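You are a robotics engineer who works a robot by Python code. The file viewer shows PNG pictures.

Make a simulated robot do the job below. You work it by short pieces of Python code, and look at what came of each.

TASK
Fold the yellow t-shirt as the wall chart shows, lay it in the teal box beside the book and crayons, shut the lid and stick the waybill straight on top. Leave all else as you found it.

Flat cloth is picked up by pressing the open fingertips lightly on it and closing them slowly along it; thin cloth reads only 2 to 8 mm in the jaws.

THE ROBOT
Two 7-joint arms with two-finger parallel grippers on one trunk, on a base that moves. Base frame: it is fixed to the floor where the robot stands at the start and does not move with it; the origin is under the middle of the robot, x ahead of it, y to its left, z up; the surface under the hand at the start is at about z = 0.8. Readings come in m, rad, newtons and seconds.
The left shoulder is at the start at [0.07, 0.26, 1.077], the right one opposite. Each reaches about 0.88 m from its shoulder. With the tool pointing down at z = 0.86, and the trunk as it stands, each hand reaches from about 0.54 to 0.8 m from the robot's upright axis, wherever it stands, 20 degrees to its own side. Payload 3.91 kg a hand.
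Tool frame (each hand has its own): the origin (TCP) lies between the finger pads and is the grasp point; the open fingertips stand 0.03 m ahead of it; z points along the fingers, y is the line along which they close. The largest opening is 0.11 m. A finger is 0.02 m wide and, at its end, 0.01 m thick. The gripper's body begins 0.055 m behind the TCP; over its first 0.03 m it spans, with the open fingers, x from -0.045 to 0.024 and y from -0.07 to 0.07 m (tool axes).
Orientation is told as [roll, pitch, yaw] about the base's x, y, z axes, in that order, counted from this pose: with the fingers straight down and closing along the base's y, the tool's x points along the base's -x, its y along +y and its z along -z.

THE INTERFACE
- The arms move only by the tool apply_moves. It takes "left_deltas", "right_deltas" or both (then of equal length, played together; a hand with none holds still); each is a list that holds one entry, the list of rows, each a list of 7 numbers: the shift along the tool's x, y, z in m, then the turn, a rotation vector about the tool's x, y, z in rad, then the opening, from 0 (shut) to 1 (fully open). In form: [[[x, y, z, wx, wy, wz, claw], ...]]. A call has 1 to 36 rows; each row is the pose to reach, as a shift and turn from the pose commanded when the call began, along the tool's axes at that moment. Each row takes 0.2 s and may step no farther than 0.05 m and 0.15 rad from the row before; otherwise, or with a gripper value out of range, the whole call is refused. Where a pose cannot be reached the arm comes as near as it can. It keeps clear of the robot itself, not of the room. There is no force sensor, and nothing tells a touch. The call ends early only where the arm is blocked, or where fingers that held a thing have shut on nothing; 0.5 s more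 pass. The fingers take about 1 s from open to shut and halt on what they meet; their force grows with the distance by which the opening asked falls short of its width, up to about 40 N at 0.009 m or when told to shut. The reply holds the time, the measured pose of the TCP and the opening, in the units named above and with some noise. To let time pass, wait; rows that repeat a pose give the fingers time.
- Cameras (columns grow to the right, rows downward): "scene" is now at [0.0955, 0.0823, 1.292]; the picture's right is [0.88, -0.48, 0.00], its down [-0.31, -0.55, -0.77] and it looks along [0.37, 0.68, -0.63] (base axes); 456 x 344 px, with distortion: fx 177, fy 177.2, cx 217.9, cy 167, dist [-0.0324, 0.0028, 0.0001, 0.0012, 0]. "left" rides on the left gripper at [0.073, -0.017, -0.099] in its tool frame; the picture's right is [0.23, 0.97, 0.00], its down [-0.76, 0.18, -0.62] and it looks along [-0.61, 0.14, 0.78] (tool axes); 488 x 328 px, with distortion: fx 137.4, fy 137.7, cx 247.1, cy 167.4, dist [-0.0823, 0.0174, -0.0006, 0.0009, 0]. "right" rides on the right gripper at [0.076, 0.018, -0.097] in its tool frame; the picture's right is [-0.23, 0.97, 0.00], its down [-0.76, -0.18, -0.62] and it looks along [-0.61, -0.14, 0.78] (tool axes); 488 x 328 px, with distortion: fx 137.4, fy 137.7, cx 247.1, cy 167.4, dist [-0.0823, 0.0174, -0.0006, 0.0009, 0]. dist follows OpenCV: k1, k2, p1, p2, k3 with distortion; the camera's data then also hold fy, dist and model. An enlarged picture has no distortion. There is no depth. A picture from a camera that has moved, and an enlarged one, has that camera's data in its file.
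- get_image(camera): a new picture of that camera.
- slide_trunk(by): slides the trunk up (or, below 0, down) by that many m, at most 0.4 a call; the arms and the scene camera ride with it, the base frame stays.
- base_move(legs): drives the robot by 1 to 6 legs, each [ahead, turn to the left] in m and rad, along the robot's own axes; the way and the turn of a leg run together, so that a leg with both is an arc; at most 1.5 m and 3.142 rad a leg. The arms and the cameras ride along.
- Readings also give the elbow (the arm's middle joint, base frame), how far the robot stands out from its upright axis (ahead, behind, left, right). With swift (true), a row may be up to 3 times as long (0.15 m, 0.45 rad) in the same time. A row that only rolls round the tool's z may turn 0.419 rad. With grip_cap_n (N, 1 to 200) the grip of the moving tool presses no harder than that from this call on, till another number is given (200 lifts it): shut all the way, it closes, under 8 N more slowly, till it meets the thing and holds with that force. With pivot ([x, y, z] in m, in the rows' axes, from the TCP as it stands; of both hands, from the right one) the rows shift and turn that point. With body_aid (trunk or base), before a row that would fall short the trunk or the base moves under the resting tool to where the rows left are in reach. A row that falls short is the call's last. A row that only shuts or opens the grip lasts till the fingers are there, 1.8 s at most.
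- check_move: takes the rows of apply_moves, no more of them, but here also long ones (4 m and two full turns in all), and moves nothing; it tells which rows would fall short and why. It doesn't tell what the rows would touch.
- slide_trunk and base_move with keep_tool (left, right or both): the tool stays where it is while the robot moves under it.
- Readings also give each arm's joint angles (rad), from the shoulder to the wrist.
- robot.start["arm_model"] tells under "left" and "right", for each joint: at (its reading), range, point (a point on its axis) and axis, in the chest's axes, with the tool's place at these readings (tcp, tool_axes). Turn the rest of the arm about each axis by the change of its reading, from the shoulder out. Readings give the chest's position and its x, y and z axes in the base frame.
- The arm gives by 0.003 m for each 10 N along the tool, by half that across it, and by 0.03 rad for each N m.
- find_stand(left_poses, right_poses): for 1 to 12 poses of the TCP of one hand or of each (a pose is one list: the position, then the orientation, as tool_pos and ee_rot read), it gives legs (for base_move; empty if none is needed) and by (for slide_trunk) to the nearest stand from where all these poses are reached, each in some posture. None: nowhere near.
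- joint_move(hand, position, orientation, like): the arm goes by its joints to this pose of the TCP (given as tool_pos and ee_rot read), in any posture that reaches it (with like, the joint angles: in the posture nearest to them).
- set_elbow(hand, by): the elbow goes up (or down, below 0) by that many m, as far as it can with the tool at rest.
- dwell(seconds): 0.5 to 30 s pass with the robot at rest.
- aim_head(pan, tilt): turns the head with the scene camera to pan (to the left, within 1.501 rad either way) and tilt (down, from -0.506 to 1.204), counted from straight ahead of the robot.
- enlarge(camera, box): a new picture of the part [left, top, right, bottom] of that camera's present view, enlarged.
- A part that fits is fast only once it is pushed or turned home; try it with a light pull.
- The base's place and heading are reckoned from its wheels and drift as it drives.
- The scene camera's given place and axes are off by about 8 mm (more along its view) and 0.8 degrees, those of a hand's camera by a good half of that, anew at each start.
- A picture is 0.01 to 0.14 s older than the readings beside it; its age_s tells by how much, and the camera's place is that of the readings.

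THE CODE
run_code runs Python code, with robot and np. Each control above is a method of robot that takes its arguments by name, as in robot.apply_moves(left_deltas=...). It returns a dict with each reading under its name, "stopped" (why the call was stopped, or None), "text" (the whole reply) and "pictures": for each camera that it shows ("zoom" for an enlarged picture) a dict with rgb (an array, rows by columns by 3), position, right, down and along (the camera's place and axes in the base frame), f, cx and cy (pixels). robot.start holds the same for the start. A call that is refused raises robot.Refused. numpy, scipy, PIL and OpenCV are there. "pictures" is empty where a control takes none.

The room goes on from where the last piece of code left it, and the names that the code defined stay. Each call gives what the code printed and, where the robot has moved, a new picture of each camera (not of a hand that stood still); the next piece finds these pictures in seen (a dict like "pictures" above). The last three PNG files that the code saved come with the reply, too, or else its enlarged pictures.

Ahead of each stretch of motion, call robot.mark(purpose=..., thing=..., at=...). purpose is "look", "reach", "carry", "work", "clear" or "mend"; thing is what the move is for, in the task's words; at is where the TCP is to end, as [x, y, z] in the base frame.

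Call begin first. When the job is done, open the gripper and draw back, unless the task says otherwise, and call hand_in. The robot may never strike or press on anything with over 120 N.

Request:
begin()

```text
The code runs in /workdir/runs/start0.
time_s: 0.0
left_tool_pos: [0.4181, 0.4755, 0.995]
left_ee_rot: [0.0, 0.0, 0.0]
left_opening: 0.11
left_joint angles: [-0.344, 2.279, 0.339, 1.969, -1.194, 0.564, 2.327]
left_elbow: [0.183, 0.541, 1.306]
right_tool_pos: [0.5268, 0.0314, 0.9479]
right_ee_rot: [-0.002, 0.0, 0.0]
right_opening: 0.11
right_joint angles: [2.33, -0.257, -2.414, 1.484, -0.536, 0.805, -2.855]
right_elbow: [0.348, -0.144, 1.308]
trunk travel left (down, up): [-0.587, 0.353]
robot x, y, heading: [0.0016, 0.001, -0.001]
stands out: [0.58, 0.28, 0.62, 0.33]
chest position: [0.0002, 0.0003, 1.0767]
chest axes: [[1.0, 0.0, -0.0002], [0.0, 1.0, -0.0003], [0.0002, 0.0003, 1.0]]
head pan, tilt: [1.066, 0.684]
at 0 s; pictures: scene, right, left
```

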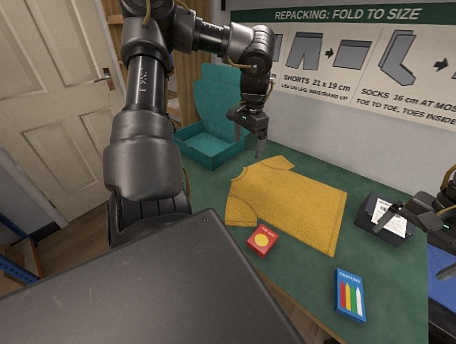

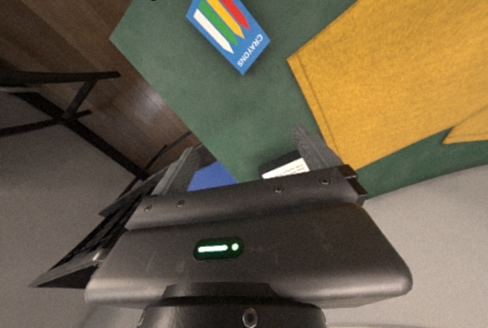

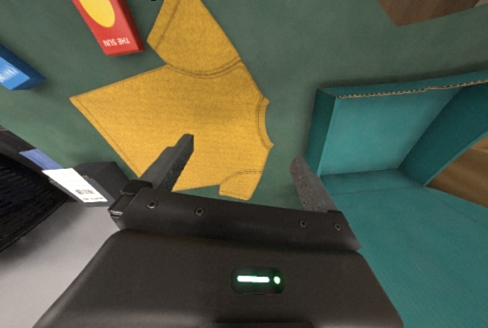

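```python
from PIL import Image
import cv2, json
print(robot.start.keys())
for k,v in robot.start.items():
    if k not in('pictures','text'): print(k, v)
for k,p in robot.start['pictures'].items():
    print(k,{a:b for a,b in p.items() if a!='rgb'})
def save(p,name,scale=1):
    im=Image.fromarray(p['rgb'])
    if scale!=1: im=im.resize((int(im.width*scale),int(im.height*scale)),Image.LANCZOS)
    im.save(name)
r=robot.enlarge(camera='scene',box=[230,0,456,170])
print(r['text']); 
z=r['pictures']['zoom']; print({a:b for a,b in z.items() if a!='rgb'}, z['rgb'].shape)
save(z,'z1.png')
r=robot.enlarge(camera='scene',box=[160,50,310,200]); save(r['pictures']['zoom'],'z2.png')
r=robot.enlarge(camera='scene',box=[210,140,456,330]); save(r['pictures']['zoom'],'z3.png')
```

```text
dict_keys(['stopped', 'text', 'time_s', 'left_tool_pos', 'left_ee_rot', 'left_opening', 'left_joint angles', 'left_elbow', 'right_tool_pos', 'right_ee_rot', 'right_opening', 'right_joint angles', 'right_elbow', 'trunk travel left (down, up)', 'robot x, y, heading', 'stands out', 'chest position', 'chest axes', 'head pan, tilt', 'pictures', 'arm_model'])
stopped None
time_s 0.0
left_tool_pos [0.4181, 0.4755, 0.995]
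left_ee_rot [0.0, 0.0, 0.0]
left_opening 0.11
left_joint angles [-0.344, 2.279, 0.339, 1.969, -1.194, 0.564, 2.327]
left_elbow [0.183, 0.541, 1.306]
right_tool_pos [0.5268, 0.0314, 0.9479]
right_ee_rot [-0.002, 0.0, 0.0]
right_opening 0.11
right_joint angles [2.33, -0.257, -2.414, 1.484, -0.536, 0.805, -2.855]
right_elbow [0.348, -0.144, 1.308]
trunk travel left (down, up) [-0.587, 0.353]
robot x, y, heading [0.0016, 0.001, -0.001]
stands out [0.58, 0.28, 0.62, 0.33]
chest position [0.0002, 0.0003, 1.0767]
chest axes [[1.0, 0.0, -0.0002], [0.0, 1.0, -0.0003], [0.0002, 0.0003, 1.0]]
head pan, tilt [1.066, 0.684]
arm_model {'left': {'at': [-0.34348, 2.2801, 0.33947, 1.96873, -1.19398, 0.56374, 2.32565], 'range': [[-1.15192, 2.96706], [-0.40143, 2.56563], [-2.56563, 2.56563], [0.03491, 2.51327], [-1.46608, 1.46608], [-2.00713, 2.00713], [-3.00197, 3.00197]], 'point': [[0.0698, 0.1875, 0.0001], [0.0698, 0.2599, 0.0002], [0.0947, 0.346, 0.0698], [0.183, 0.5402, 0.2298], [0.3893, 0.4447, 0.1742], [0.4178, 0.4749, 0.1087], [0.4178, 0.4749, 0.0537]], 'axis': [[0.0, -1.0, -0.0003], [0.9417, 0.0001, -0.3366], [-0.2192, -0.7587, -0.6135], [0.0727, 0.6143, -0.7857], [-0.5791, -0.6154, -0.5347], [-0.7283, 0.6853, 0.0], [-0.0003, -0.0004, 1.0]], 'slides': [False, False, False, False, False, False, False], 'tcp': [0.4178, 0.475, -0.0813], 'tool_axes': [[-1.0, 0.0002, -0.0003], [0.0002, 1.0, 0.0004], [0.0003, 0.0004, -1.0]]}, 'right': {'at': [2.32949, -0.25587, -2.41327, 1.48423, -0.53494, 0.80372, -2.85484], 'range': [[-1.15192, 2.96706], [-0.40143, 2.56563], [-2.56563, 2.56563], [0.03491, 2.51327], [-1.46608, 1.46608], [-2.00713, 2.00713], [-3.00197, 3.00197]], 'point': [[0.0698, -0.1881, 0.0], [0.0698, -0.2604, 0.0], [0.1495, -0.2317, 0.0756], [0.3476, -0.1448, 0.2316], [0.4728, 0.0153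, 0.1153], [0.5264, 0.031, 0.0615], [0.5264, 0.031, 0.0065]], 'axis': [[0.0, -1.0, -0.0003], [0.6881, 0.0002, -0.7256], [0.702, 0.2528, 0.6658], [-0.595, 0.722, 0.3532], [0.6656, 0.1962, 0.7201], [-0.2821, 0.9594, -0.0006], [0.0003, -0.0006, -1.0]], 'slides': [False, False, False, False, False, False, False], 'tcp': [0.5265, 0.0309, -0.1285], 'tool_axes': [[-1.0, 0.0007, -0.0003], [0.0007, 1.0, -0.0006], [0.0003, -0.0006, -1.0]]}}
scene {'position': array([0.0955, 0.0823, 1.292 ]), 'right': array([ 0.8754, -0.4833,  0.    ]), 'down': array([-0.3058, -0.5538, -0.7744]), 'along': array([ 0.3743,  0.678 , -0.6326]), 'f': 177.0, 'cx': 217.9, 'cy': 167.0, 'fy': 177.2, 'dist': array([-0.0324,  0.0028,  0.0001,  0.0012,  0.    ]), 'model': 'radial', 'age_s': 0.038}
right {'position': array([0.4516, 0.0491, 1.0456]), 'right': array([ 2.287e-01,  9.735e-01, -2.000e-04]), 'down': array([ 0.7619, -0.1788,  0.6225]), 'along': array([ 0.606 , -0.1425, -0.7826]), 'f': 137.4, 'cx': 247.1, 'cy': 167.4, 'fy': 137.7, 'dist': array([-0.0823,  0.0174, -0.0006,  0.0009,  0.    ]), 'model': 'radial', 'age_s': 0.044}
left {'position': array([0.3445, 0.4577, 1.094 ]), 'right': array([-2.262e-01,  9.741e-01,  9.000e-04]), 'down': array([0.7624, 0.1765, 0.6227]), 'along': array([ 0.6063,  0.1417, -0.7825]), 'f': 137.4, 'cx': 247.1, 'cy': 167.4, 'fy': 137.7, 'dist': array([-0.0823,  0.0174, -0.0006,  0.0009,  0.    ]), 'model': 'radial', 'age_s': 0.032}
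1.87 times; it has an f, cx and cy of its own
{'position': array([0.0955, 0.0823, 1.292 ]), 'right': array([ 0.8754, -0.4833,  0.    ]), 'down': array([-0.3058, -0.5538, -0.7744]), 'along': array([ 0.3743,  0.678 , -0.6326]), 'f': 331.8, 'cx': -22.8, 'cy': 338.7, 'age_s': 0.038} (347, 456, 3)
at 0 s; pictures: z1.png, z2.png, z3.png
```

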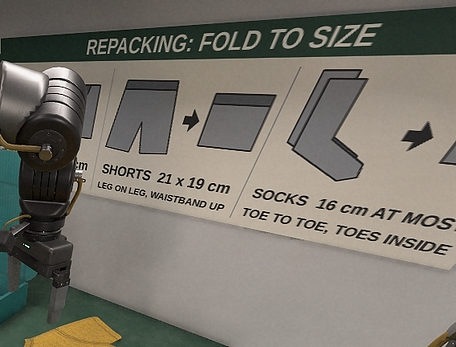

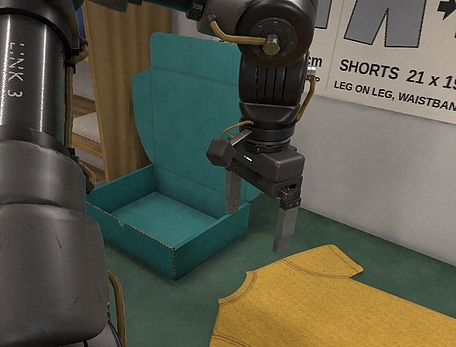

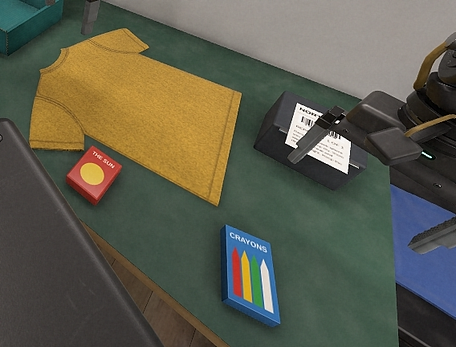

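```python
r=robot.enlarge(camera='left',box=[290,60,488,260]); save(r['pictures']['zoom'],'z1.png')
r=robot.enlarge(camera='left',box=[0,0,300,220]); save(r['pictures']['zoom'],'z2.png')
r=robot.get_image(camera='scene'); save(r['pictures']['scene'],'z3.png',2.5)
```

```text
at 0 s; pictures: z1.png, z2.png, z3.png
```

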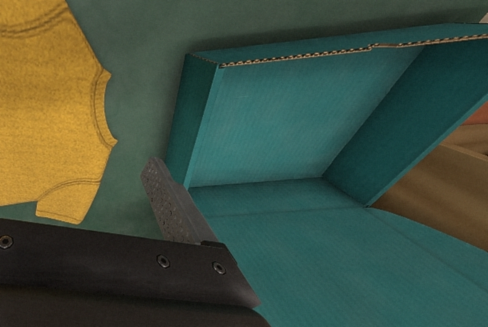

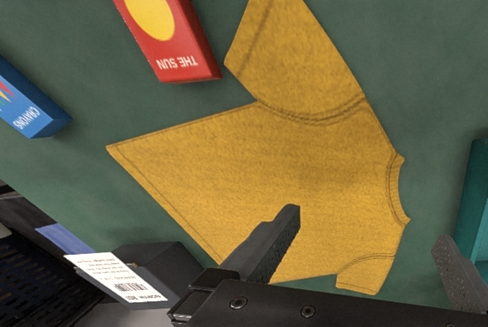

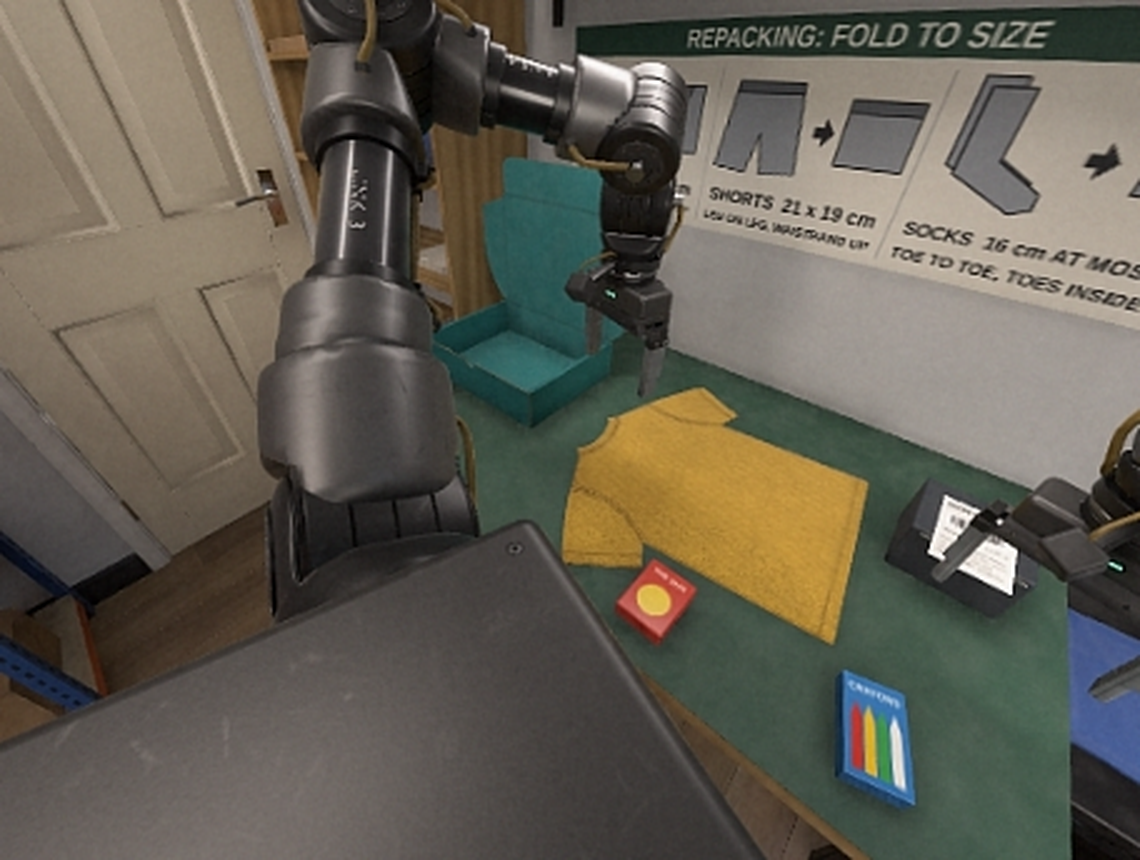

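```python
def ray(p,u,v):
    f=p['f'];fy=p.get('fy',f)
    if 'dist' in p and p['dist'] is not None:
        K=np.array([[f,0,p['cx']],[0,fy,p['cy']],[0,0,1.]])
        xy=cv2.undistortPointsIter(np.array([[[u,v]]],float),K,np.array(p['dist'],float),None,None,(cv2.TERM_CRITERIA_COUNT|cv2.TERM_CRITERIA_EPS,100,1e-9))[0,0]
    else: xy=[(u-p['cx'])/f,(v-p['cy'])/fy]
    d=xy[0]*np.array(p['right'])+xy[1]*np.array(p['down'])+np.array(p['along'])
    return np.array(p['position']),d/np.linalg.norm(d)
def onz(p,u,v,z=0.8):
    o,d=ray(p,u,v); return o+d*(z-o[2])/d[2]
def proj(p,X):
    X=np.atleast_2d(np.array(X,float))-p['position']
    c=np.stack([X@p['right'],X@p['down'],X@p['along']],1)
    x=c[:,0]/c[:,2];y=c[:,1]/c[:,2]
    if 'dist' in p:
        k1,k2,p1,p2,k3=p['dist'];r2=x*x+y*y;s=1+k1*r2+k2*r2**2+k3*r2**3
        x,y=x*s+2*p1*x*y+p2*(r2+2*x*x),y*s+p1*(r2+2*y*y)+2*p2*x*y
    return np.stack([p['f']*x+p['cx'],p.get('fy',p['f'])*y+p['cy']],1)
def tri(*obs):
    A=np.zeros((3,3));b=np.zeros(3);R=[]
    for p,u,v in obs:
        o,d=ray(p,u,v);M=np.eye(3)-np.outer(d,d);A+=M;b+=M@o;R.append((o,M))
    X=np.linalg.solve(A,b);return X,[float(np.linalg.norm(M@(X-o))) for o,M in R]
def ortho(p,z,x0,x1,y0,y1,res=0.001,grid=0.05,name=None):
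    # up = +x, left = +y
    xs=np.arange(x1,x0,-res);ys=np.arange(y1,y0,-res)
    X,Y=np.meshgrid(xs,ys,indexing='ij')
    P=np.stack([X.ravel(),Y.ravel(),np.full(X.size,z)],1)
    uv=proj(p,P); dd=P-p['position']; cosang=(dd@p['along'])/np.linalg.norm(dd,axis=1)
    uv[cosang<0.35]=-100
    uv=uv.reshape(*X.shape,2).astype(np.float32)
    im=cv2.remap(p['rgb'],uv[...,0],uv[...,1],cv2.INTER_CUBIC).copy()
    if grid:
        ov=im.copy()
        for x in np.arange(np.ceil(x0/grid)*grid,x1,grid):
            r=int(round((x1-x)/res));cv2.line(ov,(0,r),(im.shape[1],r),(255,255,255),1)
        for y in np.arange(np.ceil(y0/grid)*grid,y1,grid):
            c=int(round((y1-y)/res));cv2.line(ov,(c,0),(c,im.shape[0]),(255,255,255),1)
        im=cv2.addWeighted(ov,0.25,im,0.75,0)
        for x in np.arange(np.ceil(x0/grid)*grid,x1,grid):
            r=int(round((x1-x)/res));cv2.putText(im,'%.2f'%x,(2,r-2),0,0.4,(255,255,255),1)
        for y in np.arange(np.ceil(y0/grid)*grid,y1,grid):
            c=int(round((y1-y)/res));cv2.putText(im,'%.2f'%y,(c+2,12),0,0.4,(255,255,255),1)
    if name: Image.fromarray(im).save(name)
    return im
np.set_printoptions(precision=4,suppress=True)
S0=robot.start['pictures']
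ortho(S0['scene'],0.8,0.1,0.9,-0.2,1.0,name='z1.png')
ortho(S0['left'],0.8,0.1,0.9,-0.2,1.0,name='z2.png')
r=robot.enlarge(camera='scene',box=[360,185,420,245]); save(r['pictures']['zoom'],'z3.png',2)
print('hem near',tri((S0['scene'],334,257),(S0['left'],69,97),(S0['right'],287,58)))
```

```text
hem near (array([0.4662, 0.1108, 0.8076]), [0.004841910121174633, 0.005607623822486105, 0.009720379277409392])
at 0 s; pictures: z1.png, z2.png, z3.png
```

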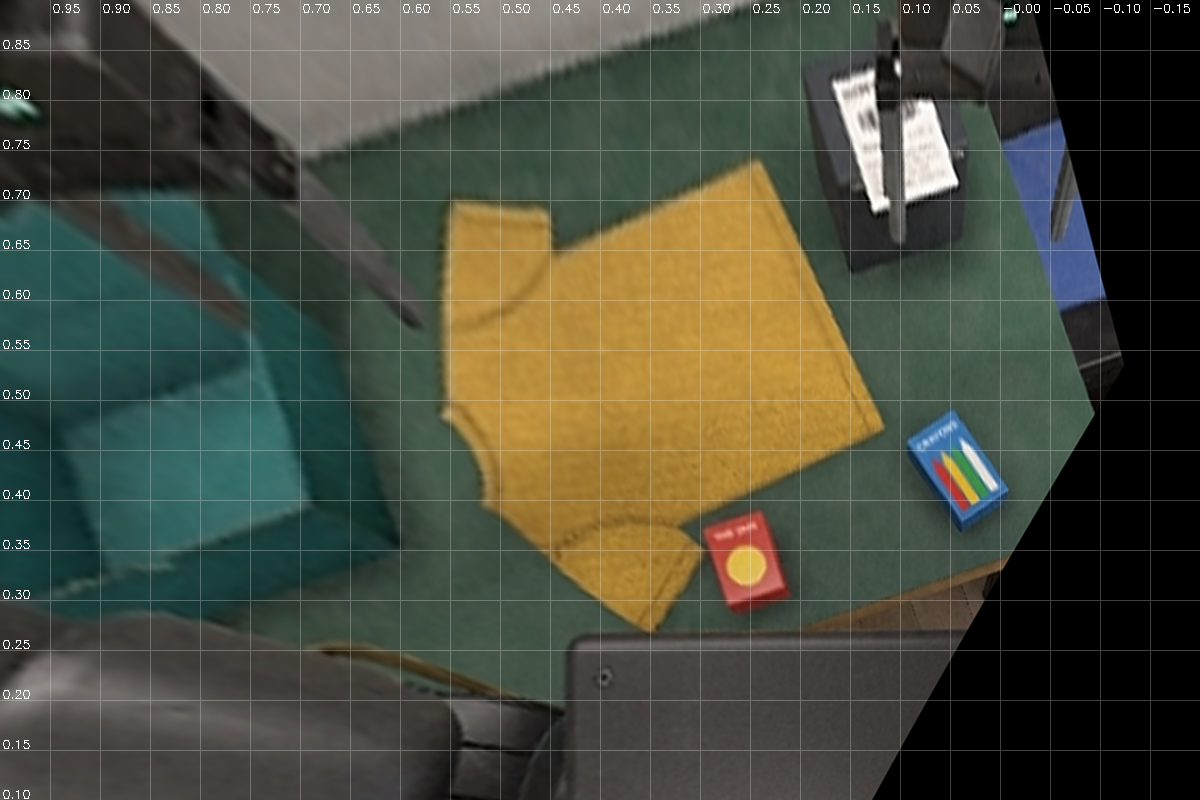

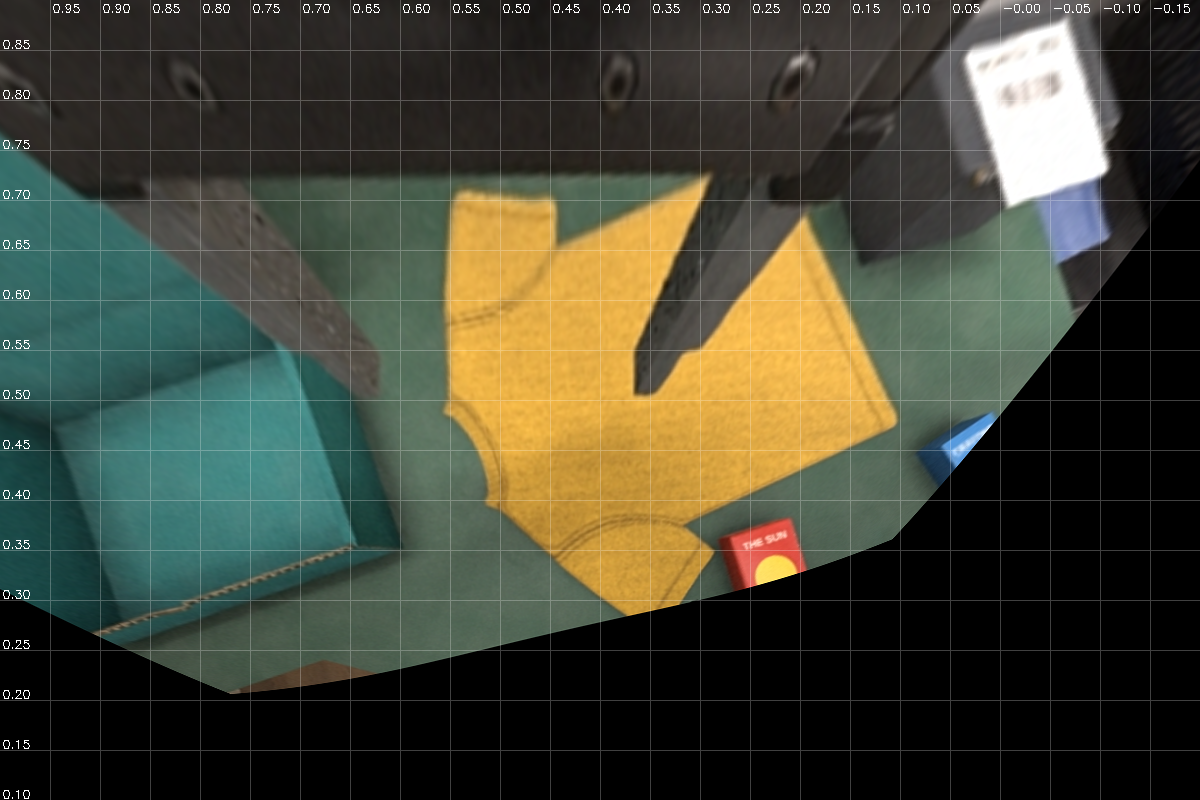

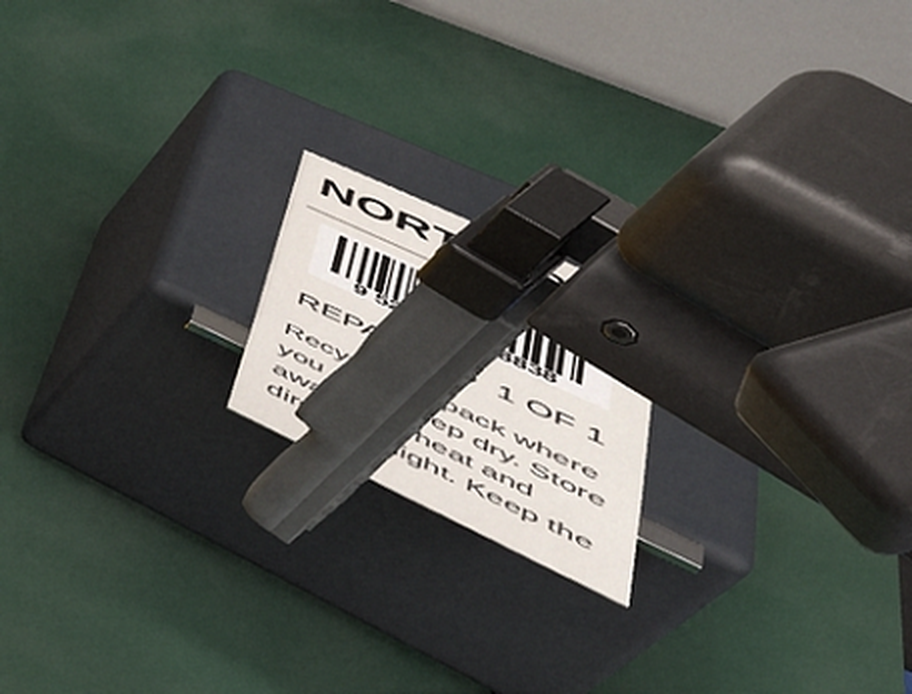

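```python
from scipy.spatial.transform import Rotation as Rot
from scipy.optimize import least_squares
AM=robot.start['arm_model']
R0=np.diag([-1.,1,-1])
def eul2R(e): return Rot.from_euler('xyz',e).as_matrix()@R0
def R2eul(R): return Rot.from_matrix(R@R0.T).as_euler('xyz')
def rodr(a,t):
    K=np.array([[0,-a[2],a[1]],[a[2],0,-a[0]],[-a[1],a[0],0]]);return np.eye(3)+np.sin(t)*K+(1-np.cos(t))*K@K
MD={}
for h in('left','right'):
    m=AM[h];ax=np.array(m['axis']);ax/=np.linalg.norm(ax,axis=1)[:,None]
    MD[h]=dict(at=np.array(m['at']),rng=np.array(m['range']),pt=np.array(m['point']),ax=ax,tcp=np.array(m['tcp']),R=np.array(m['tool_axes']).T)
def fk(h,q,full=False):
    m=MD[h];R=np.eye(3);t=np.zeros(3);P=[];A=[]
    for i in range(7):
        P.append(R@m['pt'][i]+t);A.append(R@m['ax'][i])
        Ri=rodr(m['ax'][i],q[i]-m['at'][i]);ti=m['pt'][i]-Ri@m['pt'][i]
        t=R@ti+t;R=R@Ri
    p=R@m['tcp']+t;Rt=R@m['R']
    return (p,Rt,np.array(P),np.array(A)) if full else (p,Rt)
def ik(h,p,R,q0,iters=60,marg=0.03):
    m=MD[h];q=np.array(q0,float);lo=m['rng'][:,0]+marg;hi=m['rng'][:,1]-marg
    for it in range(iters):
        pp,RR,P,A=fk(h,q,True)
        e=np.r_[p-pp,0.3*Rot.from_matrix(R@RR.T).as_rotvec()]
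        if np.linalg.norm(e)<3e-4: return q,True
        J=np.vstack([np.cross(A,pp-P).T,0.3*A.T])
        w=np.ones(7)
        for k in range(3):
            Jw=J*w;dq=w*(Jw.T@np.linalg.solve(Jw@Jw.T+1e-4*np.eye(6),e))
            bad=((q<=lo+1e-6)&(dq<0))|((q>=hi-1e-6)&(dq>0))
            if not bad.any():break
            w[bad]=0
        s=np.abs(dq).max()
        if s>0.3:dq*=0.3/s
        q=np.clip(q+dq,lo,hi)
    return q,False
Q0={h:np.array(robot.start[h+'_joint angles']) for h in MD}
for h in MD:
    print(h,fk(h,Q0[h])[0], fk(h,np.zeros(7),True))
for chest in(1.077,1.2,1.3,1.4):
    print('chest',chest)
    for x in np.arange(0.85,0.19,-0.05):
        s=''
        for y in np.arange(0.9,-0.41,-0.1):
            q,ok=ik('left',np.array([x,y,0.83-chest]),eul2R([0,0,0]),Q0['left'])
            s+=' #' if ok else ' .'
        print('%.2f'%x,s)
```

```text
left [ 0.4175  0.4751 -0.0818] (array([ 0.07  ,  0.2602, -0.8777]), array([[-1.    ,  0.    ,  0.0001],
       [ 0.    ,  1.    ,  0.0002],
       [-0.0001,  0.0002, -1.    ]]), array([[ 0.0698,  0.1875,  0.0001],
       [ 0.0698,  0.2599,  0.0002],
       [ 0.0698,  0.2599, -0.1133],
       [ 0.101 ,  0.26  , -0.3781],
       [ 0.07  ,  0.26  , -0.6101],
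       [ 0.07  ,  0.2601, -0.6877],
       [ 0.07  ,  0.2601, -0.7427]]), array([[ 0.    , -1.    , -0.0003],
       [ 1.    , -0.    ,  0.0002],
       [-0.0002, -0.0002,  1.    ],
       [-0.    , -1.    , -0.0002],
       [ 1.    ,  0.    ,  0.0002],
       [ 0.    , -1.    , -0.0003],
       [-0.0001, -0.0002,  1.    ]]))
right [ 0.5264  0.0306 -0.1285] (array([ 0.0701, -0.2602, -0.8781]), array([[-1.    , -0.0001,  0.0003],
       [-0.0001,  1.    ,  0.0003],
       [-0.0003,  0.0003, -1.    ]]), array([[ 0.0698, -0.1881,  0.    ],
       [ 0.0698, -0.2604, -0.    ],
       [ 0.0698, -0.2604, -0.1136],
       [ 0.1009, -0.2603, -0.3785],
       [ 0.0699, -0.2603, -0.6106],
       [ 0.0699, -0.2602, -0.6881],
       [ 0.07  , -0.2602, -0.7431]]), array([[ 0.    , -1.    , -0.0003],
       [-1.    , -0.    , -0.0002],
       [ 0.0002,  0.0002, -1.    ],
       [ 0.0001, -1.    , -0.0002],
       [-1.    , -0.0001, -0.0003],
       [ 0.    , -1.    , -0.0002],
       [ 0.0003,  0.0003, -1.    ]]))
chest 1.077
0.85  . . . . . . . . . . . . . .
0.80  . . . . . . . . . . . . . .
0.75  . . . . . . . . . . . . . .
0.70  . . . . . . . . . . . . . .
0.65  . . . . . . . . . . . . . .
0.60  . . . . # . . . . . . . . .
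0.55  . . . # # # . . . . . . . .
0.50  . . # # # # # . . . . . . .
0.45  . . # # # # # . . . . . . .
0.40  . # # # # # . . . . . . . .
0.35  . # # # # # . . . . . . . .
0.30  . # # # # . . . . . . . . .
0.25  # # # # # . . . . . . . . .
0.20  # # # # . . . . . . . . . .
chest 1.2
0.85  . . . . . . . . . . . . . .
0.80  . . . . . . . . . . . . . .
0.75  . . . . . . . . . . . . . .
0.70  . . . . . . . . . . . . . .
0.65  . . . . . . . . . . . . . .
0.60  . . . . . . . . . . . . . .
0.55  . . . . . . . . . . . . . .
0.50  . . . . . . . . . . . . . .
0.45  . . . # # . . . . . . . . .
0.40  . . # # # # . . . . . . . .
0.35  . . # # # # . . . . . . . .
0.30  . # # # # # . . . . . . . .
0.25  . # # # # # . . . . . . . .
0.20  # # # # # . . . . . . . . .
chest 1.3
0.85  . . . . . . . . . . . . . .
0.80  . . . . . . . . . . . . . .
0.75  . . . . . . . . . . . . . .
0.70  . . . . . . . . . . . . . .
0.65  . . . . . . . . . . . . . .
0.60  . . . . . . . . . . . . . .
0.55  . . . . . . . . . . . . . .
0.50  . . . . . . . . . . . . . .
0.45  . . . . . . . . . . . . . .
0.40  . . . . . . . . . . . . . .
0.35  . . . . . . . . . . . . . .
0.30  . . . . . . . . . . . . . .
0.25  . # # # . . . . . . . . . .
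0.20  . # # # # . . . . . . . . .
chest 1.4
0.85  . . . . . . . . . . . . . .
0.80  . . . . . . . . . . . . . .
0.75  . . . . . . . . . . . . . .
0.70  . . . . . . . . . . . . . .
0.65  . . . . . . . . . . . . . .
0.60  . . . . . . . . . . . . . .
0.55  . . . . . . . . . . . . . .
0.50  . . . . . . . . . . . . . .
0.45  . . . . . . . . . . . . . .
0.40  . . . . . . . . . . . . . .
0.35  . . . . . . . . . . . . . .
0.30  . . . . . . . . . . . . . .
0.25  . # # . . . . . . . . . . .
0.20  . # # # # # . . . . . . . .
at 0 s; pictures: none, as the robot has not moved
```

```python
import time
rng=np.random.default_rng(0)
def iks(h,p,R,n=12):
    out=[]
    m=MD[h]
    for k in range(n):
        q0=rng.uniform(m['rng'][:,0],m['rng'][:,1])
        q,ok=ik(h,p,R,q0,iters=40)
        if ok: out.append(q)
    return out
t=time.time()
for P in([0.75,0.26,-0.24],[0.6,0.1,-0.24],[0.5,0.26,-0.24],[0.45,0.1,-0.35]):
    print(P)
    for q in iks('left',np.array(P),eul2R([0,0,0]),40): print('  ',np.round(q,2),np.round(fk('left',q,True)[2][3],2))
print(time.time()-t)
ST=dict(robot.start)
def row_to(h,p,e,claw=1,st=None):
    st=st or ST
    p0=np.array(st[h+'_tool_pos']);Rc=eul2R(st[h+'_ee_rot'])
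    return list(Rc.T@(np.array(p)-p0))+list(Rot.from_matrix(Rc.T@eul2R(e)).as_rotvec())+[claw]
for P in([0.33,0.24,0.85],[0.7,0.3,0.85],[0.4,0.78,0.87]):
    r=robot.check_move(left_deltas=[[row_to('left',P,[0,0,0])]]);print(P,r['text'])
```

```text
[0.75, 0.26, -0.24]
   [ 1.28 -0.01 -0.04  0.48  0.19 -1.76 -0.16] [ 0.44  0.25 -0.08]
   [ 1.4   0.05  0.03  0.22 -0.51 -1.62  0.45] [ 0.45  0.28 -0.03]
   [ 1.28 -0.01 -0.03  0.49  0.15 -1.77 -0.12] [ 0.44  0.26 -0.08]
[0.6, 0.1, -0.24]
   [ 1.76  0.12 -1.88  1.24 -1.36  0.27  2.69] [0.44 0.28 0.06]
   [ 1.75  0.12 -1.84  1.23 -1.39  0.25  2.68] [0.44 0.28 0.06]
   [ 1.72  0.13 -1.79  1.21 -1.44  0.21  2.65] [0.45 0.28 0.05]
   [ 1.72  0.13 -1.79  1.21 -1.44  0.21  2.65] [0.45 0.28 0.05]
   [ 1.74  0.13 -1.83  1.23 -1.4   0.24  2.67] [0.44 0.28 0.06]
   [ 1.83  0.1  -2.03  1.29 -1.23  0.37  2.76] [0.44 0.27 0.08]
   [ 1.72  0.13 -1.79  1.21 -1.44  0.21  2.65] [0.45 0.28 0.05]
   [ 1.72  0.13 -1.79  1.21 -1.44  0.21  2.65] [0.45 0.28 0.05]
[0.5, 0.26, -0.24]
   [ 1.81  0.64 -1.85  1.91 -1.38  0.13  2.82] [0.38 0.46 0.07]
   [ 1.79  0.64 -1.82  1.9  -1.4   0.13  2.82] [0.38 0.46 0.06]
   [ 1.77  0.65 -1.79  1.9  -1.42  0.12  2.82] [0.39 0.46 0.06]
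[0.45, 0.1, -0.35]
   [ 1.84  0.08 -2.34  1.92 -0.78  0.03 -2.97] [0.44 0.27 0.08]
   [ 1.84  0.08 -2.34  1.92 -0.78  0.03 -2.97] [0.44 0.27 0.08]
   [ 1.85  0.08 -2.35  1.92 -0.77  0.03 -2.97] [0.44 0.27 0.08]
   [ 1.84  0.08 -2.34  1.92 -0.79  0.03 -2.97] [0.44 0.27 0.08]
   [ 1.84  0.08 -2.34  1.92 -0.78  0.03 -2.97] [0.44 0.27 0.08]
   [ 1.94 -0.03 -2.53  1.93 -0.56  0.06 -2.91] [0.43 0.23 0.11]
   [ 1.86  0.06 -2.38  1.92 -0.74  0.04 -2.96] [0.44 0.26 0.09]
   [ 1.88  0.04 -2.42  1.92 -0.69  0.04 -2.95] [0.44 0.25 0.09]
1.700998306274414
[0.33, 0.24, 0.85] left hand would fall short: row 1 (row 1: joint 2, 7 at its end (1 is at the shoulder); short by 0.104 m and 0.0 rad; the last pose is in reach with the trunk moved by 0.1 m; with body_aid the robot looks for a place from which the rows are in reach)
[0.7, 0.3, 0.85] left hand would fall short: row 1 (row 1: joint 1, 2 at its end (1 is at the shoulder); short by 0.123 m and 0.0 rad; another posture of the arm reaches the last pose; with body_aid the robot looks for a place from which the rows are in reach)
[0.4, 0.78, 0.87] every row is in reach
at 0 s; pictures: scene
```

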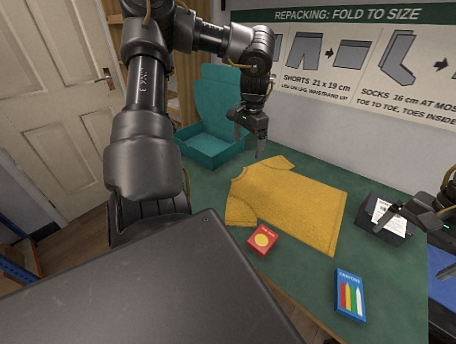

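```python
seedsA=[np.array([0.5,0.2,0,1.2,0,-1.7,0]),np.array([0.6,0.6,-0.7,1.4,-0.5,-1.3,0.5]),np.array([0.6,0.8,0.3,1.2,0,-1.5,0]),np.array([0.9,0.1,-0.8,1.2,-0.9,-1.2,0.9])]
ys=np.arange(0.9,-0.31,-0.1)
print('     ',' '.join('%d'%abs(round(y*10)) for y in ys))
for chest in(1.15,1.22,1.3,1.38):
    print('chest',chest)
    for x in np.arange(0.75,0.24,-0.05):
        s=''
        for z in(0.83,0.95):
          for y in ys:
            ok=any(ik('left',np.array([x,y,z-chest]),eul2R([0,0,0]),s0,iters=40)[1] for s0 in seedsA)
            s+=' #' if ok else ' .'
          s+='    |'
        print('%.2f '%x,s)
```

```text
      9 8 7 6 5 4 3 2 1 0 1 2 3
chest 1.15
0.75   . . . . . . . . . . . . .    | . . . . . . # # . . . . .    |
0.70   . . . . # # # # # . . . .    | . . . . # # # # # # . . .    |
0.65   . . . # # . . . . # . . .    | . . . # . . . . . # . . .    |
0.60   . . . # . . . . . . . . .    | . . # # . . . . . . . . .    |
0.55   . . # . . . . . . . . . .    | . . # . . . . . . . . . .    |
0.50   . . # . . . . . . . . . .    | . # . . . . . . . . . . .    |
0.45   . # . . . . . . . . . . .    | . # . . . . . . . . . . .    |
0.40   . # . . . . . . . . . . .    | . # . . . . . . . . . . .    |
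0.35   . # . . . . . . . . . . .    | . . . . . . . . . . . . .    |
0.30   . . . . . . . . . . . . .    | # . . . . . . . . . . . .    |
0.25   # . . . . . . . . . . . .    | # . . . . . . . . . . . .    |
chest 1.22
0.75   . . . . . . . . . . . . .    | . . . . . . # # . . . . .    |
0.70   . . . . . # # # # . . . .    | . . . . # # # # # # . . .    |
0.65   . . . . # # # # # # . . .    | . . . # . . . . . # . . .    |
0.60   . . . # # # . . # # . . .    | . . . . . . . . . . . . .    |
0.55   . . # # # . . . . # . . .    | . . # . . . . . . . . . .    |
0.50   . . # # . . . . . . . . .    | . . . . . . . . . . . . .    |
0.45   . # # . . . . . . . . . .    | . # . . . . . . . . . . .    |
0.40   . # # . . . . . . . . . .    | . . . . . . . . . . . . .    |
0.35   . # . . . . . . . . . . .    | . . . . . . . . . . . . .    |
0.30   . # . . . . . . . . . . .    | # . . . . . . . . . . . .    |
0.25   . # . . . . . . . . . . .    | # . . . . . . . . . . . .    |
chest 1.3
0.75   . . . . . . . . . . . . .    | . . . . . . . . . . . . .    |
0.70   . . . . . . # . . . . . .    | . . . . . # # # # . . . .    |
0.65   . . . . # # # # # . . . .    | . . . . # # # # # # . . .    |
0.60   . . . # # # # # # # . . .    | . . . # # . . . . # . . .    |
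0.55   . . . # # # # # # # . . .    | . . # # . . . . . . . . .    |
0.50   . . # # # # # # # # . . .    | . . # . . . . . . . . . .    |
0.45   . . # # # # # # # # # . .    | . # # . . . . . . . . . .    |
0.40   . . # # # . . . # # # . .    | . # . . . . . . . . . . .    |
0.35   . # # # # . . . . # # . .    | . # . . . . . . . . . . .    |
0.30   . # # # . . # . . . # . .    | . # . . . . . . . . . . .    |
0.25   . # # # . # # # . . # . .    | # . . . . . . . . . . . .    |
chest 1.38
0.75   . . . . . . . . . . . . .    | . . . . . . . . . . . . .    |
0.70   . . . . . . . . . . . . .    | . . . . . # # # . . . . .    |
0.65   . . . . . . # # . . . . .    | . . . . # # # # # # . . .    |
0.60   . . . . # # # # # . . . .    | . . . # # # # # # # . . .    |
0.55   . . . # # # # # # # . . .    | . . . # # # # # # # . . .    |
0.50   . . . # # # # # # # # . .    | . . # # # . . . . # . . .    |
0.45   . . # # # # # # # # # . .    | . . # # . . . . . . # . .    |
0.40   . . # # # # # # # # # . .    | . # # . . . . . . . # . .    |
0.35   . . # # # # # # # # # . .    | . # # . . . . . . . . . .    |
0.30   . # # # # # # # # # # . .    | . # # . . . . . . . . . .    |
0.25   . # # # # # # # # # # . .    | . # . . . . # . . . . . .    |
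at 0 s; pictures: none, as the robot has not moved
```

```python
def upd(r):
    for k,v in r.items():
        if k not in('pictures','text'): ST[k]=v
    if r.get('stopped'): print('STOPPED',r['stopped'])
    return r
robot.mark(purpose='look',thing='table and waybill',at=list(ST['right_tool_pos']))
r=upd(robot.aim_head(pan=-0.35,tilt=0.75));print(r['text'])
p=robot.get_image(camera='scene')['pictures']['scene'];S1=p;save(p,'z1.png',2.5)
```

```text
time_s: 1.9
left_tool_pos: [0.4181, 0.4755, 0.995]
left_ee_rot: [0.0, 0.0, 0.0]
left_opening: 0.11
left_joint angles: [-0.344, 2.279, 0.339, 1.969, -1.194, 0.564, 2.327]
left_elbow: [0.183, 0.541, 1.306]
right_tool_pos: [0.5268, 0.0314, 0.9479]
right_ee_rot: [-0.002, 0.0, 0.0]
right_opening: 0.11
right_joint angles: [2.33, -0.257, -2.414, 1.484, -0.536, 0.805, -2.855]
right_elbow: [0.348, -0.144, 1.308]
trunk travel left (down, up): [-0.587, 0.353]
robot x, y, heading: [0.0016, 0.001, -0.001]
stands out: [0.58, 0.28, 0.62, 0.33]
chest position: [0.0002, 0.0003, 1.0767]
chest axes: [[1.0, 0.0, -0.0002], [0.0, 1.0, -0.0003], [0.0002, 0.0003, 1.0]]
head pan, tilt: [-0.351, 0.752]
at 2 s; pictures: scene, z1.png
```

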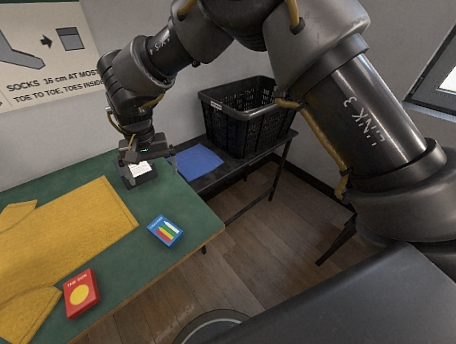

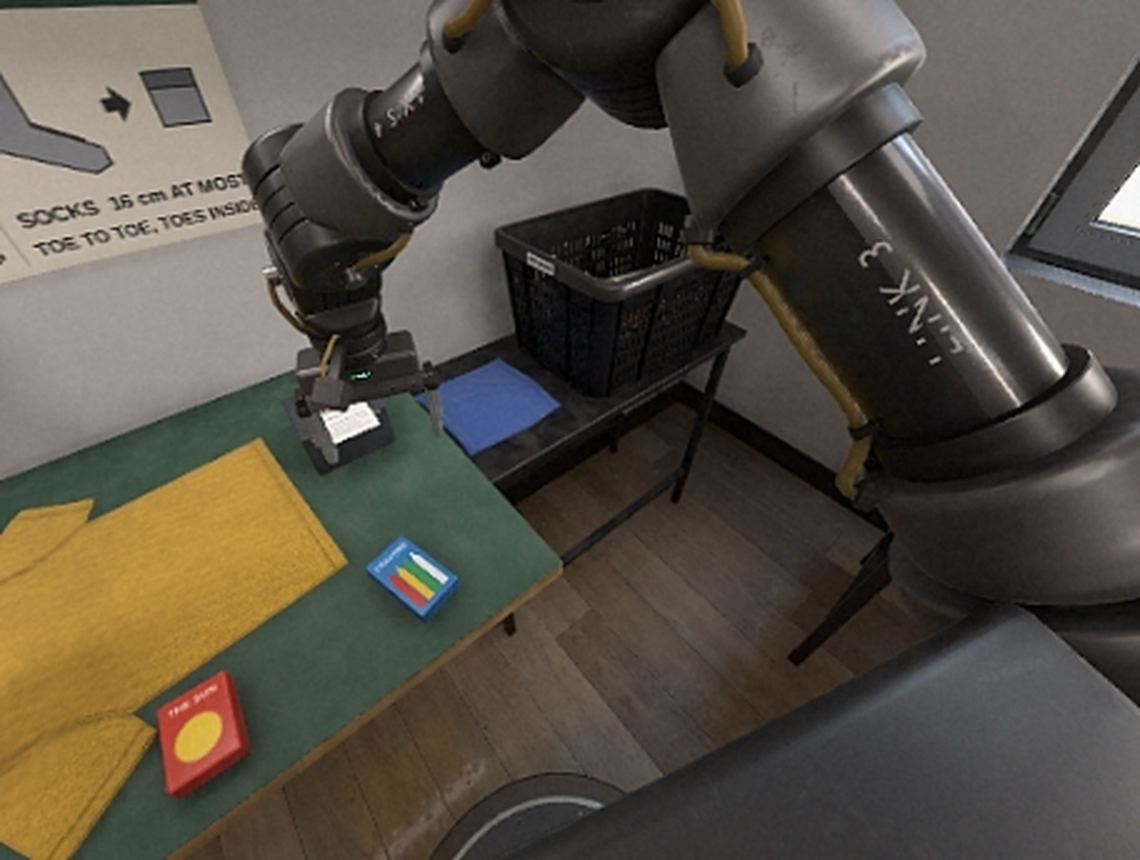

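```python
seedsB=[Q0['left'],np.array([1.9,0.3,-2.3,1.5,-0.7,0.4,2.8]),np.array([1.9,0.3,-2.3,1.5,-0.7,0.4,-2.8]),np.array([1.9,0.3,-2.3,1.5,-0.7,0.4,0.])]
ys=np.arange(0.9,-0.31,-0.1)
print('      ',' '.join('%d'%abs(round(y*10)) for y in ys))
for name,seeds,e,chests in(('B yaw 0',seedsB,[0,0,0],(1.08,1.2)),('B yaw90',seedsB,[0,0,1.57],(1.2,)),('A tilt 25',seedsA,[0,-0.44,0],(1.25,1.35))):
  for chest in chests:
    print(name,'chest',chest)
    for x in np.arange(0.80,0.24,-0.05):
        s=''
        for z in(0.83,0.95):
          for y in ys:
            ok=any(ik('left',np.array([x,y,z-chest]),eul2R(e),s0,iters=40)[1] for s0 in seeds)
            s+=' #' if ok else ' .'
          s+='    |'
        print('%.2f '%x,s)
print(eul2R([0,-0.44,0]))
print(onz(S1,205,253,0.0),onz(S1,222,311,0.25),onz(S1,222,311,0.3))
```

```text
       9 8 7 6 5 4 3 2 1 0 1 2 3
B yaw 0 chest 1.08
0.80   . . . . . . . . . . . . .    | . . . . . . . . . . . . .    |
0.75   . . . . . . . . . . . . .    | . . . . . . . . . . . . .    |
0.70   . . . . . . # # . . . . .    | . . . . . . . . . . . . .    |
0.65   . . . . # # # # # # . . .    | . . . . . # # # # . . . .    |
0.60   . . . # # # # # # # . . .    | . . . . # # # # # # . . .    |
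0.55   . . . # # # # # # # . . .    | . . # # # # # # # # . . .    |
0.50   . . # # # # # # # # # . .    | . . # # # # # # # # # . .    |
0.45   . . # # # # # . # # # . .    | . # # # # # # . # # # . .    |
0.40   . # # # # # . # # # # . .    | . # # # # # . # # # # . .    |
0.35   . # # # # # . # # # # . .    | . # # # # # . # # # # . .    |
0.30   . # # # # . . . . # # . .    | # # # # # . . . . # # . .    |
0.25   # # # # # . . . . # . . .    | # # # # # . . . . # # . .    |
B yaw 0 chest 1.2
0.80   . . . . . . . . . . . . .    | . . . . . . . . . . . . .    |
0.75   . . . . . . . . . . . . .    | . . . . . . . . . . . . .    |
0.70   . . . . . . # . . . . . .    | . . . . . . # # . . . . .    |
0.65   . . . . # # # # # . . . .    | . . . . # # # # # # . . .    |
0.60   . . . # # # # # # # . . .    | . . . # # # # # # # . . .    |
0.55   . . . # # # # # # # . . .    | . . . # # # # # # # . . .    |
0.50   . . # # # # # # # # # . .    | . . # # # # # # # # # . .    |
0.45   . . # # # # # # # # # . .    | . . # # # # # . # # # . .    |
0.40   . # # # # # # . # # # . .    | . # # # # # . # # # # . .    |
0.35   . # # # # # . # # # # . .    | . # # # # # . # # # # . .    |
0.30   . # # # # # . # # # # . .    | . # # # # . . . . # # . .    |
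0.25   # # # # # # . . # # . . .    | # # # # # . . . . # . . .    |
B yaw90 chest 1.2
0.80   . . . . . . . . . . . . .    | . . . . . . . . . . . . .    |
0.75   . . . . . . . . . . . . .    | . . . . . . . . . . . . .    |
0.70   . . . . . . # # # . . . .    | . . . . . . # # # # . . .    |
0.65   . . . . # # # # # # . . .    | . . . . # # # # # # . . .    |
0.60   . . . # # # # # # # . . .    | . . . # # # # # # # . . .    |
0.55   . . . # # # # # # # . . .    | . . . # # # # # # # . . .    |
0.50   . . # # # # # # # # # . .    | . . # # # # # # # # # . .    |
0.45   . . # # # # # # # # # . .    | . . # # # # # # # # # . .    |
0.40   . # # # # # # # # # # . .    | . # . # # # # # # # # . .    |
0.35   . # # # # # # # # # # . .    | . # . . # # . # # # # . .    |
0.30   . # # # # # # # # # # . .    | . # # . . . . . . # # . .    |
0.25   # # # # # . . . # # . . .    | # # # # # . . . . # . . .    |
A tilt 25 chest 1.25
0.80   . . . . . . . . . . . . .    | . . . . . # # # # . . . .    |
0.75   . . . . . # # # # . . . .    | . . . . # # # # # # . . .    |
0.70   . . . . # # # # # # . . .    | . . . # # # # # # # . . .    |
0.65   . . . # # # # # # # # . .    | . . # # # # # # # # # . .    |
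0.60   . . # # # # # # # # # . .    | . . # # # # # # # # # . .    |
0.55   . . # # # # # # # # # . .    | . # # # # # # # # # # . .    |
0.50   . # # # # # # # # # # . .    | . # # # . . . . . . # . .    |
0.45   . # # # # # # # # # # . .    | . # # . . . . . . . . . .    |
0.40   . # # # # # # # # # # # .    | . # . . . . . . . . . . .    |
0.35   . # # # # # # # # # # # .    | # # . . . . . . . . . . .    |
0.30   . # # # # # # # # # # # .    | # # . . . . . . . . . . .    |
0.25   . # # # . # . . # . . # .    | # # . . . . . . . . . . .    |
A tilt 25 chest 1.35
0.80   . . . . . . . . . . . . .    | . . . . . . # # . . . . .    |
0.75   . . . . . . . . . . . . .    | . . . . # # # # # . . . .    |
0.70   . . . . . # # # # . . . .    | . . . # # # # # # # . . .    |
0.65   . . . . # # # # # # . . .    | . . . # # # # # # # # . .    |
0.60   . . . # # # # # # # # . .    | . . # # # # # # # # # . .    |
0.55   . . # # # # # # # # # . .    | . . # # # # # # # # # . .    |
0.50   . . # # # # # # # # # . .    | . # # # # # # # # # # . .    |
0.45   . . # # # # # # # # # . .    | . # # # # # # # # # # . .    |
0.40   . # # # # # # # # # # # .    | . # # # # # # # # # # # .    |
0.35   . # # # # # # # # # # # .    | . # # # # # # # # # # # .    |
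0.30   . # # # # # # # # # # # .    | . # # . . # . . # . . # .    |
0.25   . # # # # # # # # # # # .    | # # # . . . . . # . . # .    |
[[-0.9048  0.      0.4259]
 [ 0.      1.      0.    ]
 [-0.4259  0.     -0.9048]]
[ 0.6269 -0.1137  0.    ] [ 0.2526 -0.0934  0.25  ] [ 0.247  -0.0904  0.3   ]
at 2 s; pictures: none, as the robot has not moved
```

```python
def Rz(a): return Rot.from_euler('z',a).as_matrix()
def TR(yaw,tilt=0,roll=0):
    # yaw (deg), tilt: fingers lean outward along the yaw direction (deg), roll: fingers lean to the left (deg)
    return eul2R([np.radians(roll),-np.radians(tilt),np.radians(yaw)])
a=ortho(S1,0.822,0.25,0.55,-0.05,0.35,res=0.0005,grid=0.02)
b=ortho(S0['scene'],0.822,0.25,0.55,-0.05,0.35,res=0.0005,grid=0.02)
Image.fromarray(np.hstack([a,b])).save('z1.png')
a=ortho(S0['left'],0.822,0.25,0.55,-0.05,0.35,res=0.0005,grid=0.02)
b=ortho(S0['right'],0.822,0.25,0.55,-0.05,0.35,res=0.0005,grid=0.02)
Image.fromarray(np.hstack([a,b])).save('z2.png')
for chest in(1.33,1.36,1.39):
    for z in(0.83,0.9,0.95):
        res=[ik('left',np.array([0.32,0.245,z-chest]),TR(15,25),s0) for s0 in seedsA]
        print(chest,z,[np.round(q,2) for q,ok in res if ok][:2])
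```

```text
1.33 0.83 [array([ 0.1 ,  0.77, -1.06,  2.2 , -0.12, -1.48,  1.57]), array([-0.06,  0.63, -0.66,  2.19, -0.73, -1.49,  1.83])]
1.33 0.9 [array([-0.29,  0.35, -0.29,  2.41, -0.37, -1.68,  1.05]), array([-0.35,  0.04,  0.03,  2.41, -0.71, -1.66,  0.95])]
1.33 0.95 []
1.36 0.83 [array([ 0.27,  0.76, -1.5 ,  2.09,  0.71, -1.4 ,  1.07]), array([ 0.31,  0.8 , -1.32,  2.1 , -0.29, -1.4 ,  1.91])]
1.36 0.9 [array([-0.23,  0.5 , -0.45,  2.32, -0.4 , -1.59,  1.3 ]), array([-0.31,  0.26, -0.14,  2.32, -0.76, -1.59,  1.28])]
1.36 0.95 [array([-0.29,  0.3 , -0.26,  2.46, -0.31, -1.75,  0.94]), array([-0.34, -0.07,  0.1 ,  2.47, -0.66, -1.72,  0.77])]
1.39 0.83 [array([-0.14,  0.53, -0.94,  1.98,  0.82, -1.24,  0.48]), array([ 0.34,  0.78, -1.51,  2.  ,  0.21, -1.33,  1.57])]
1.39 0.9 [array([-0.02,  0.71, -0.85,  2.23, -0.26, -1.51,  1.55]), array([-0.16,  0.53, -0.48,  2.23, -0.77, -1.52,  1.69])]
1.39 0.95 [array([-0.28,  0.39, -0.33,  2.38, -0.39, -1.65,  1.13]), array([-0.34,  0.11, -0.02,  2.38, -0.73, -1.64,  1.05])]
at 2 s; pictures: z1.png, z2.png
```

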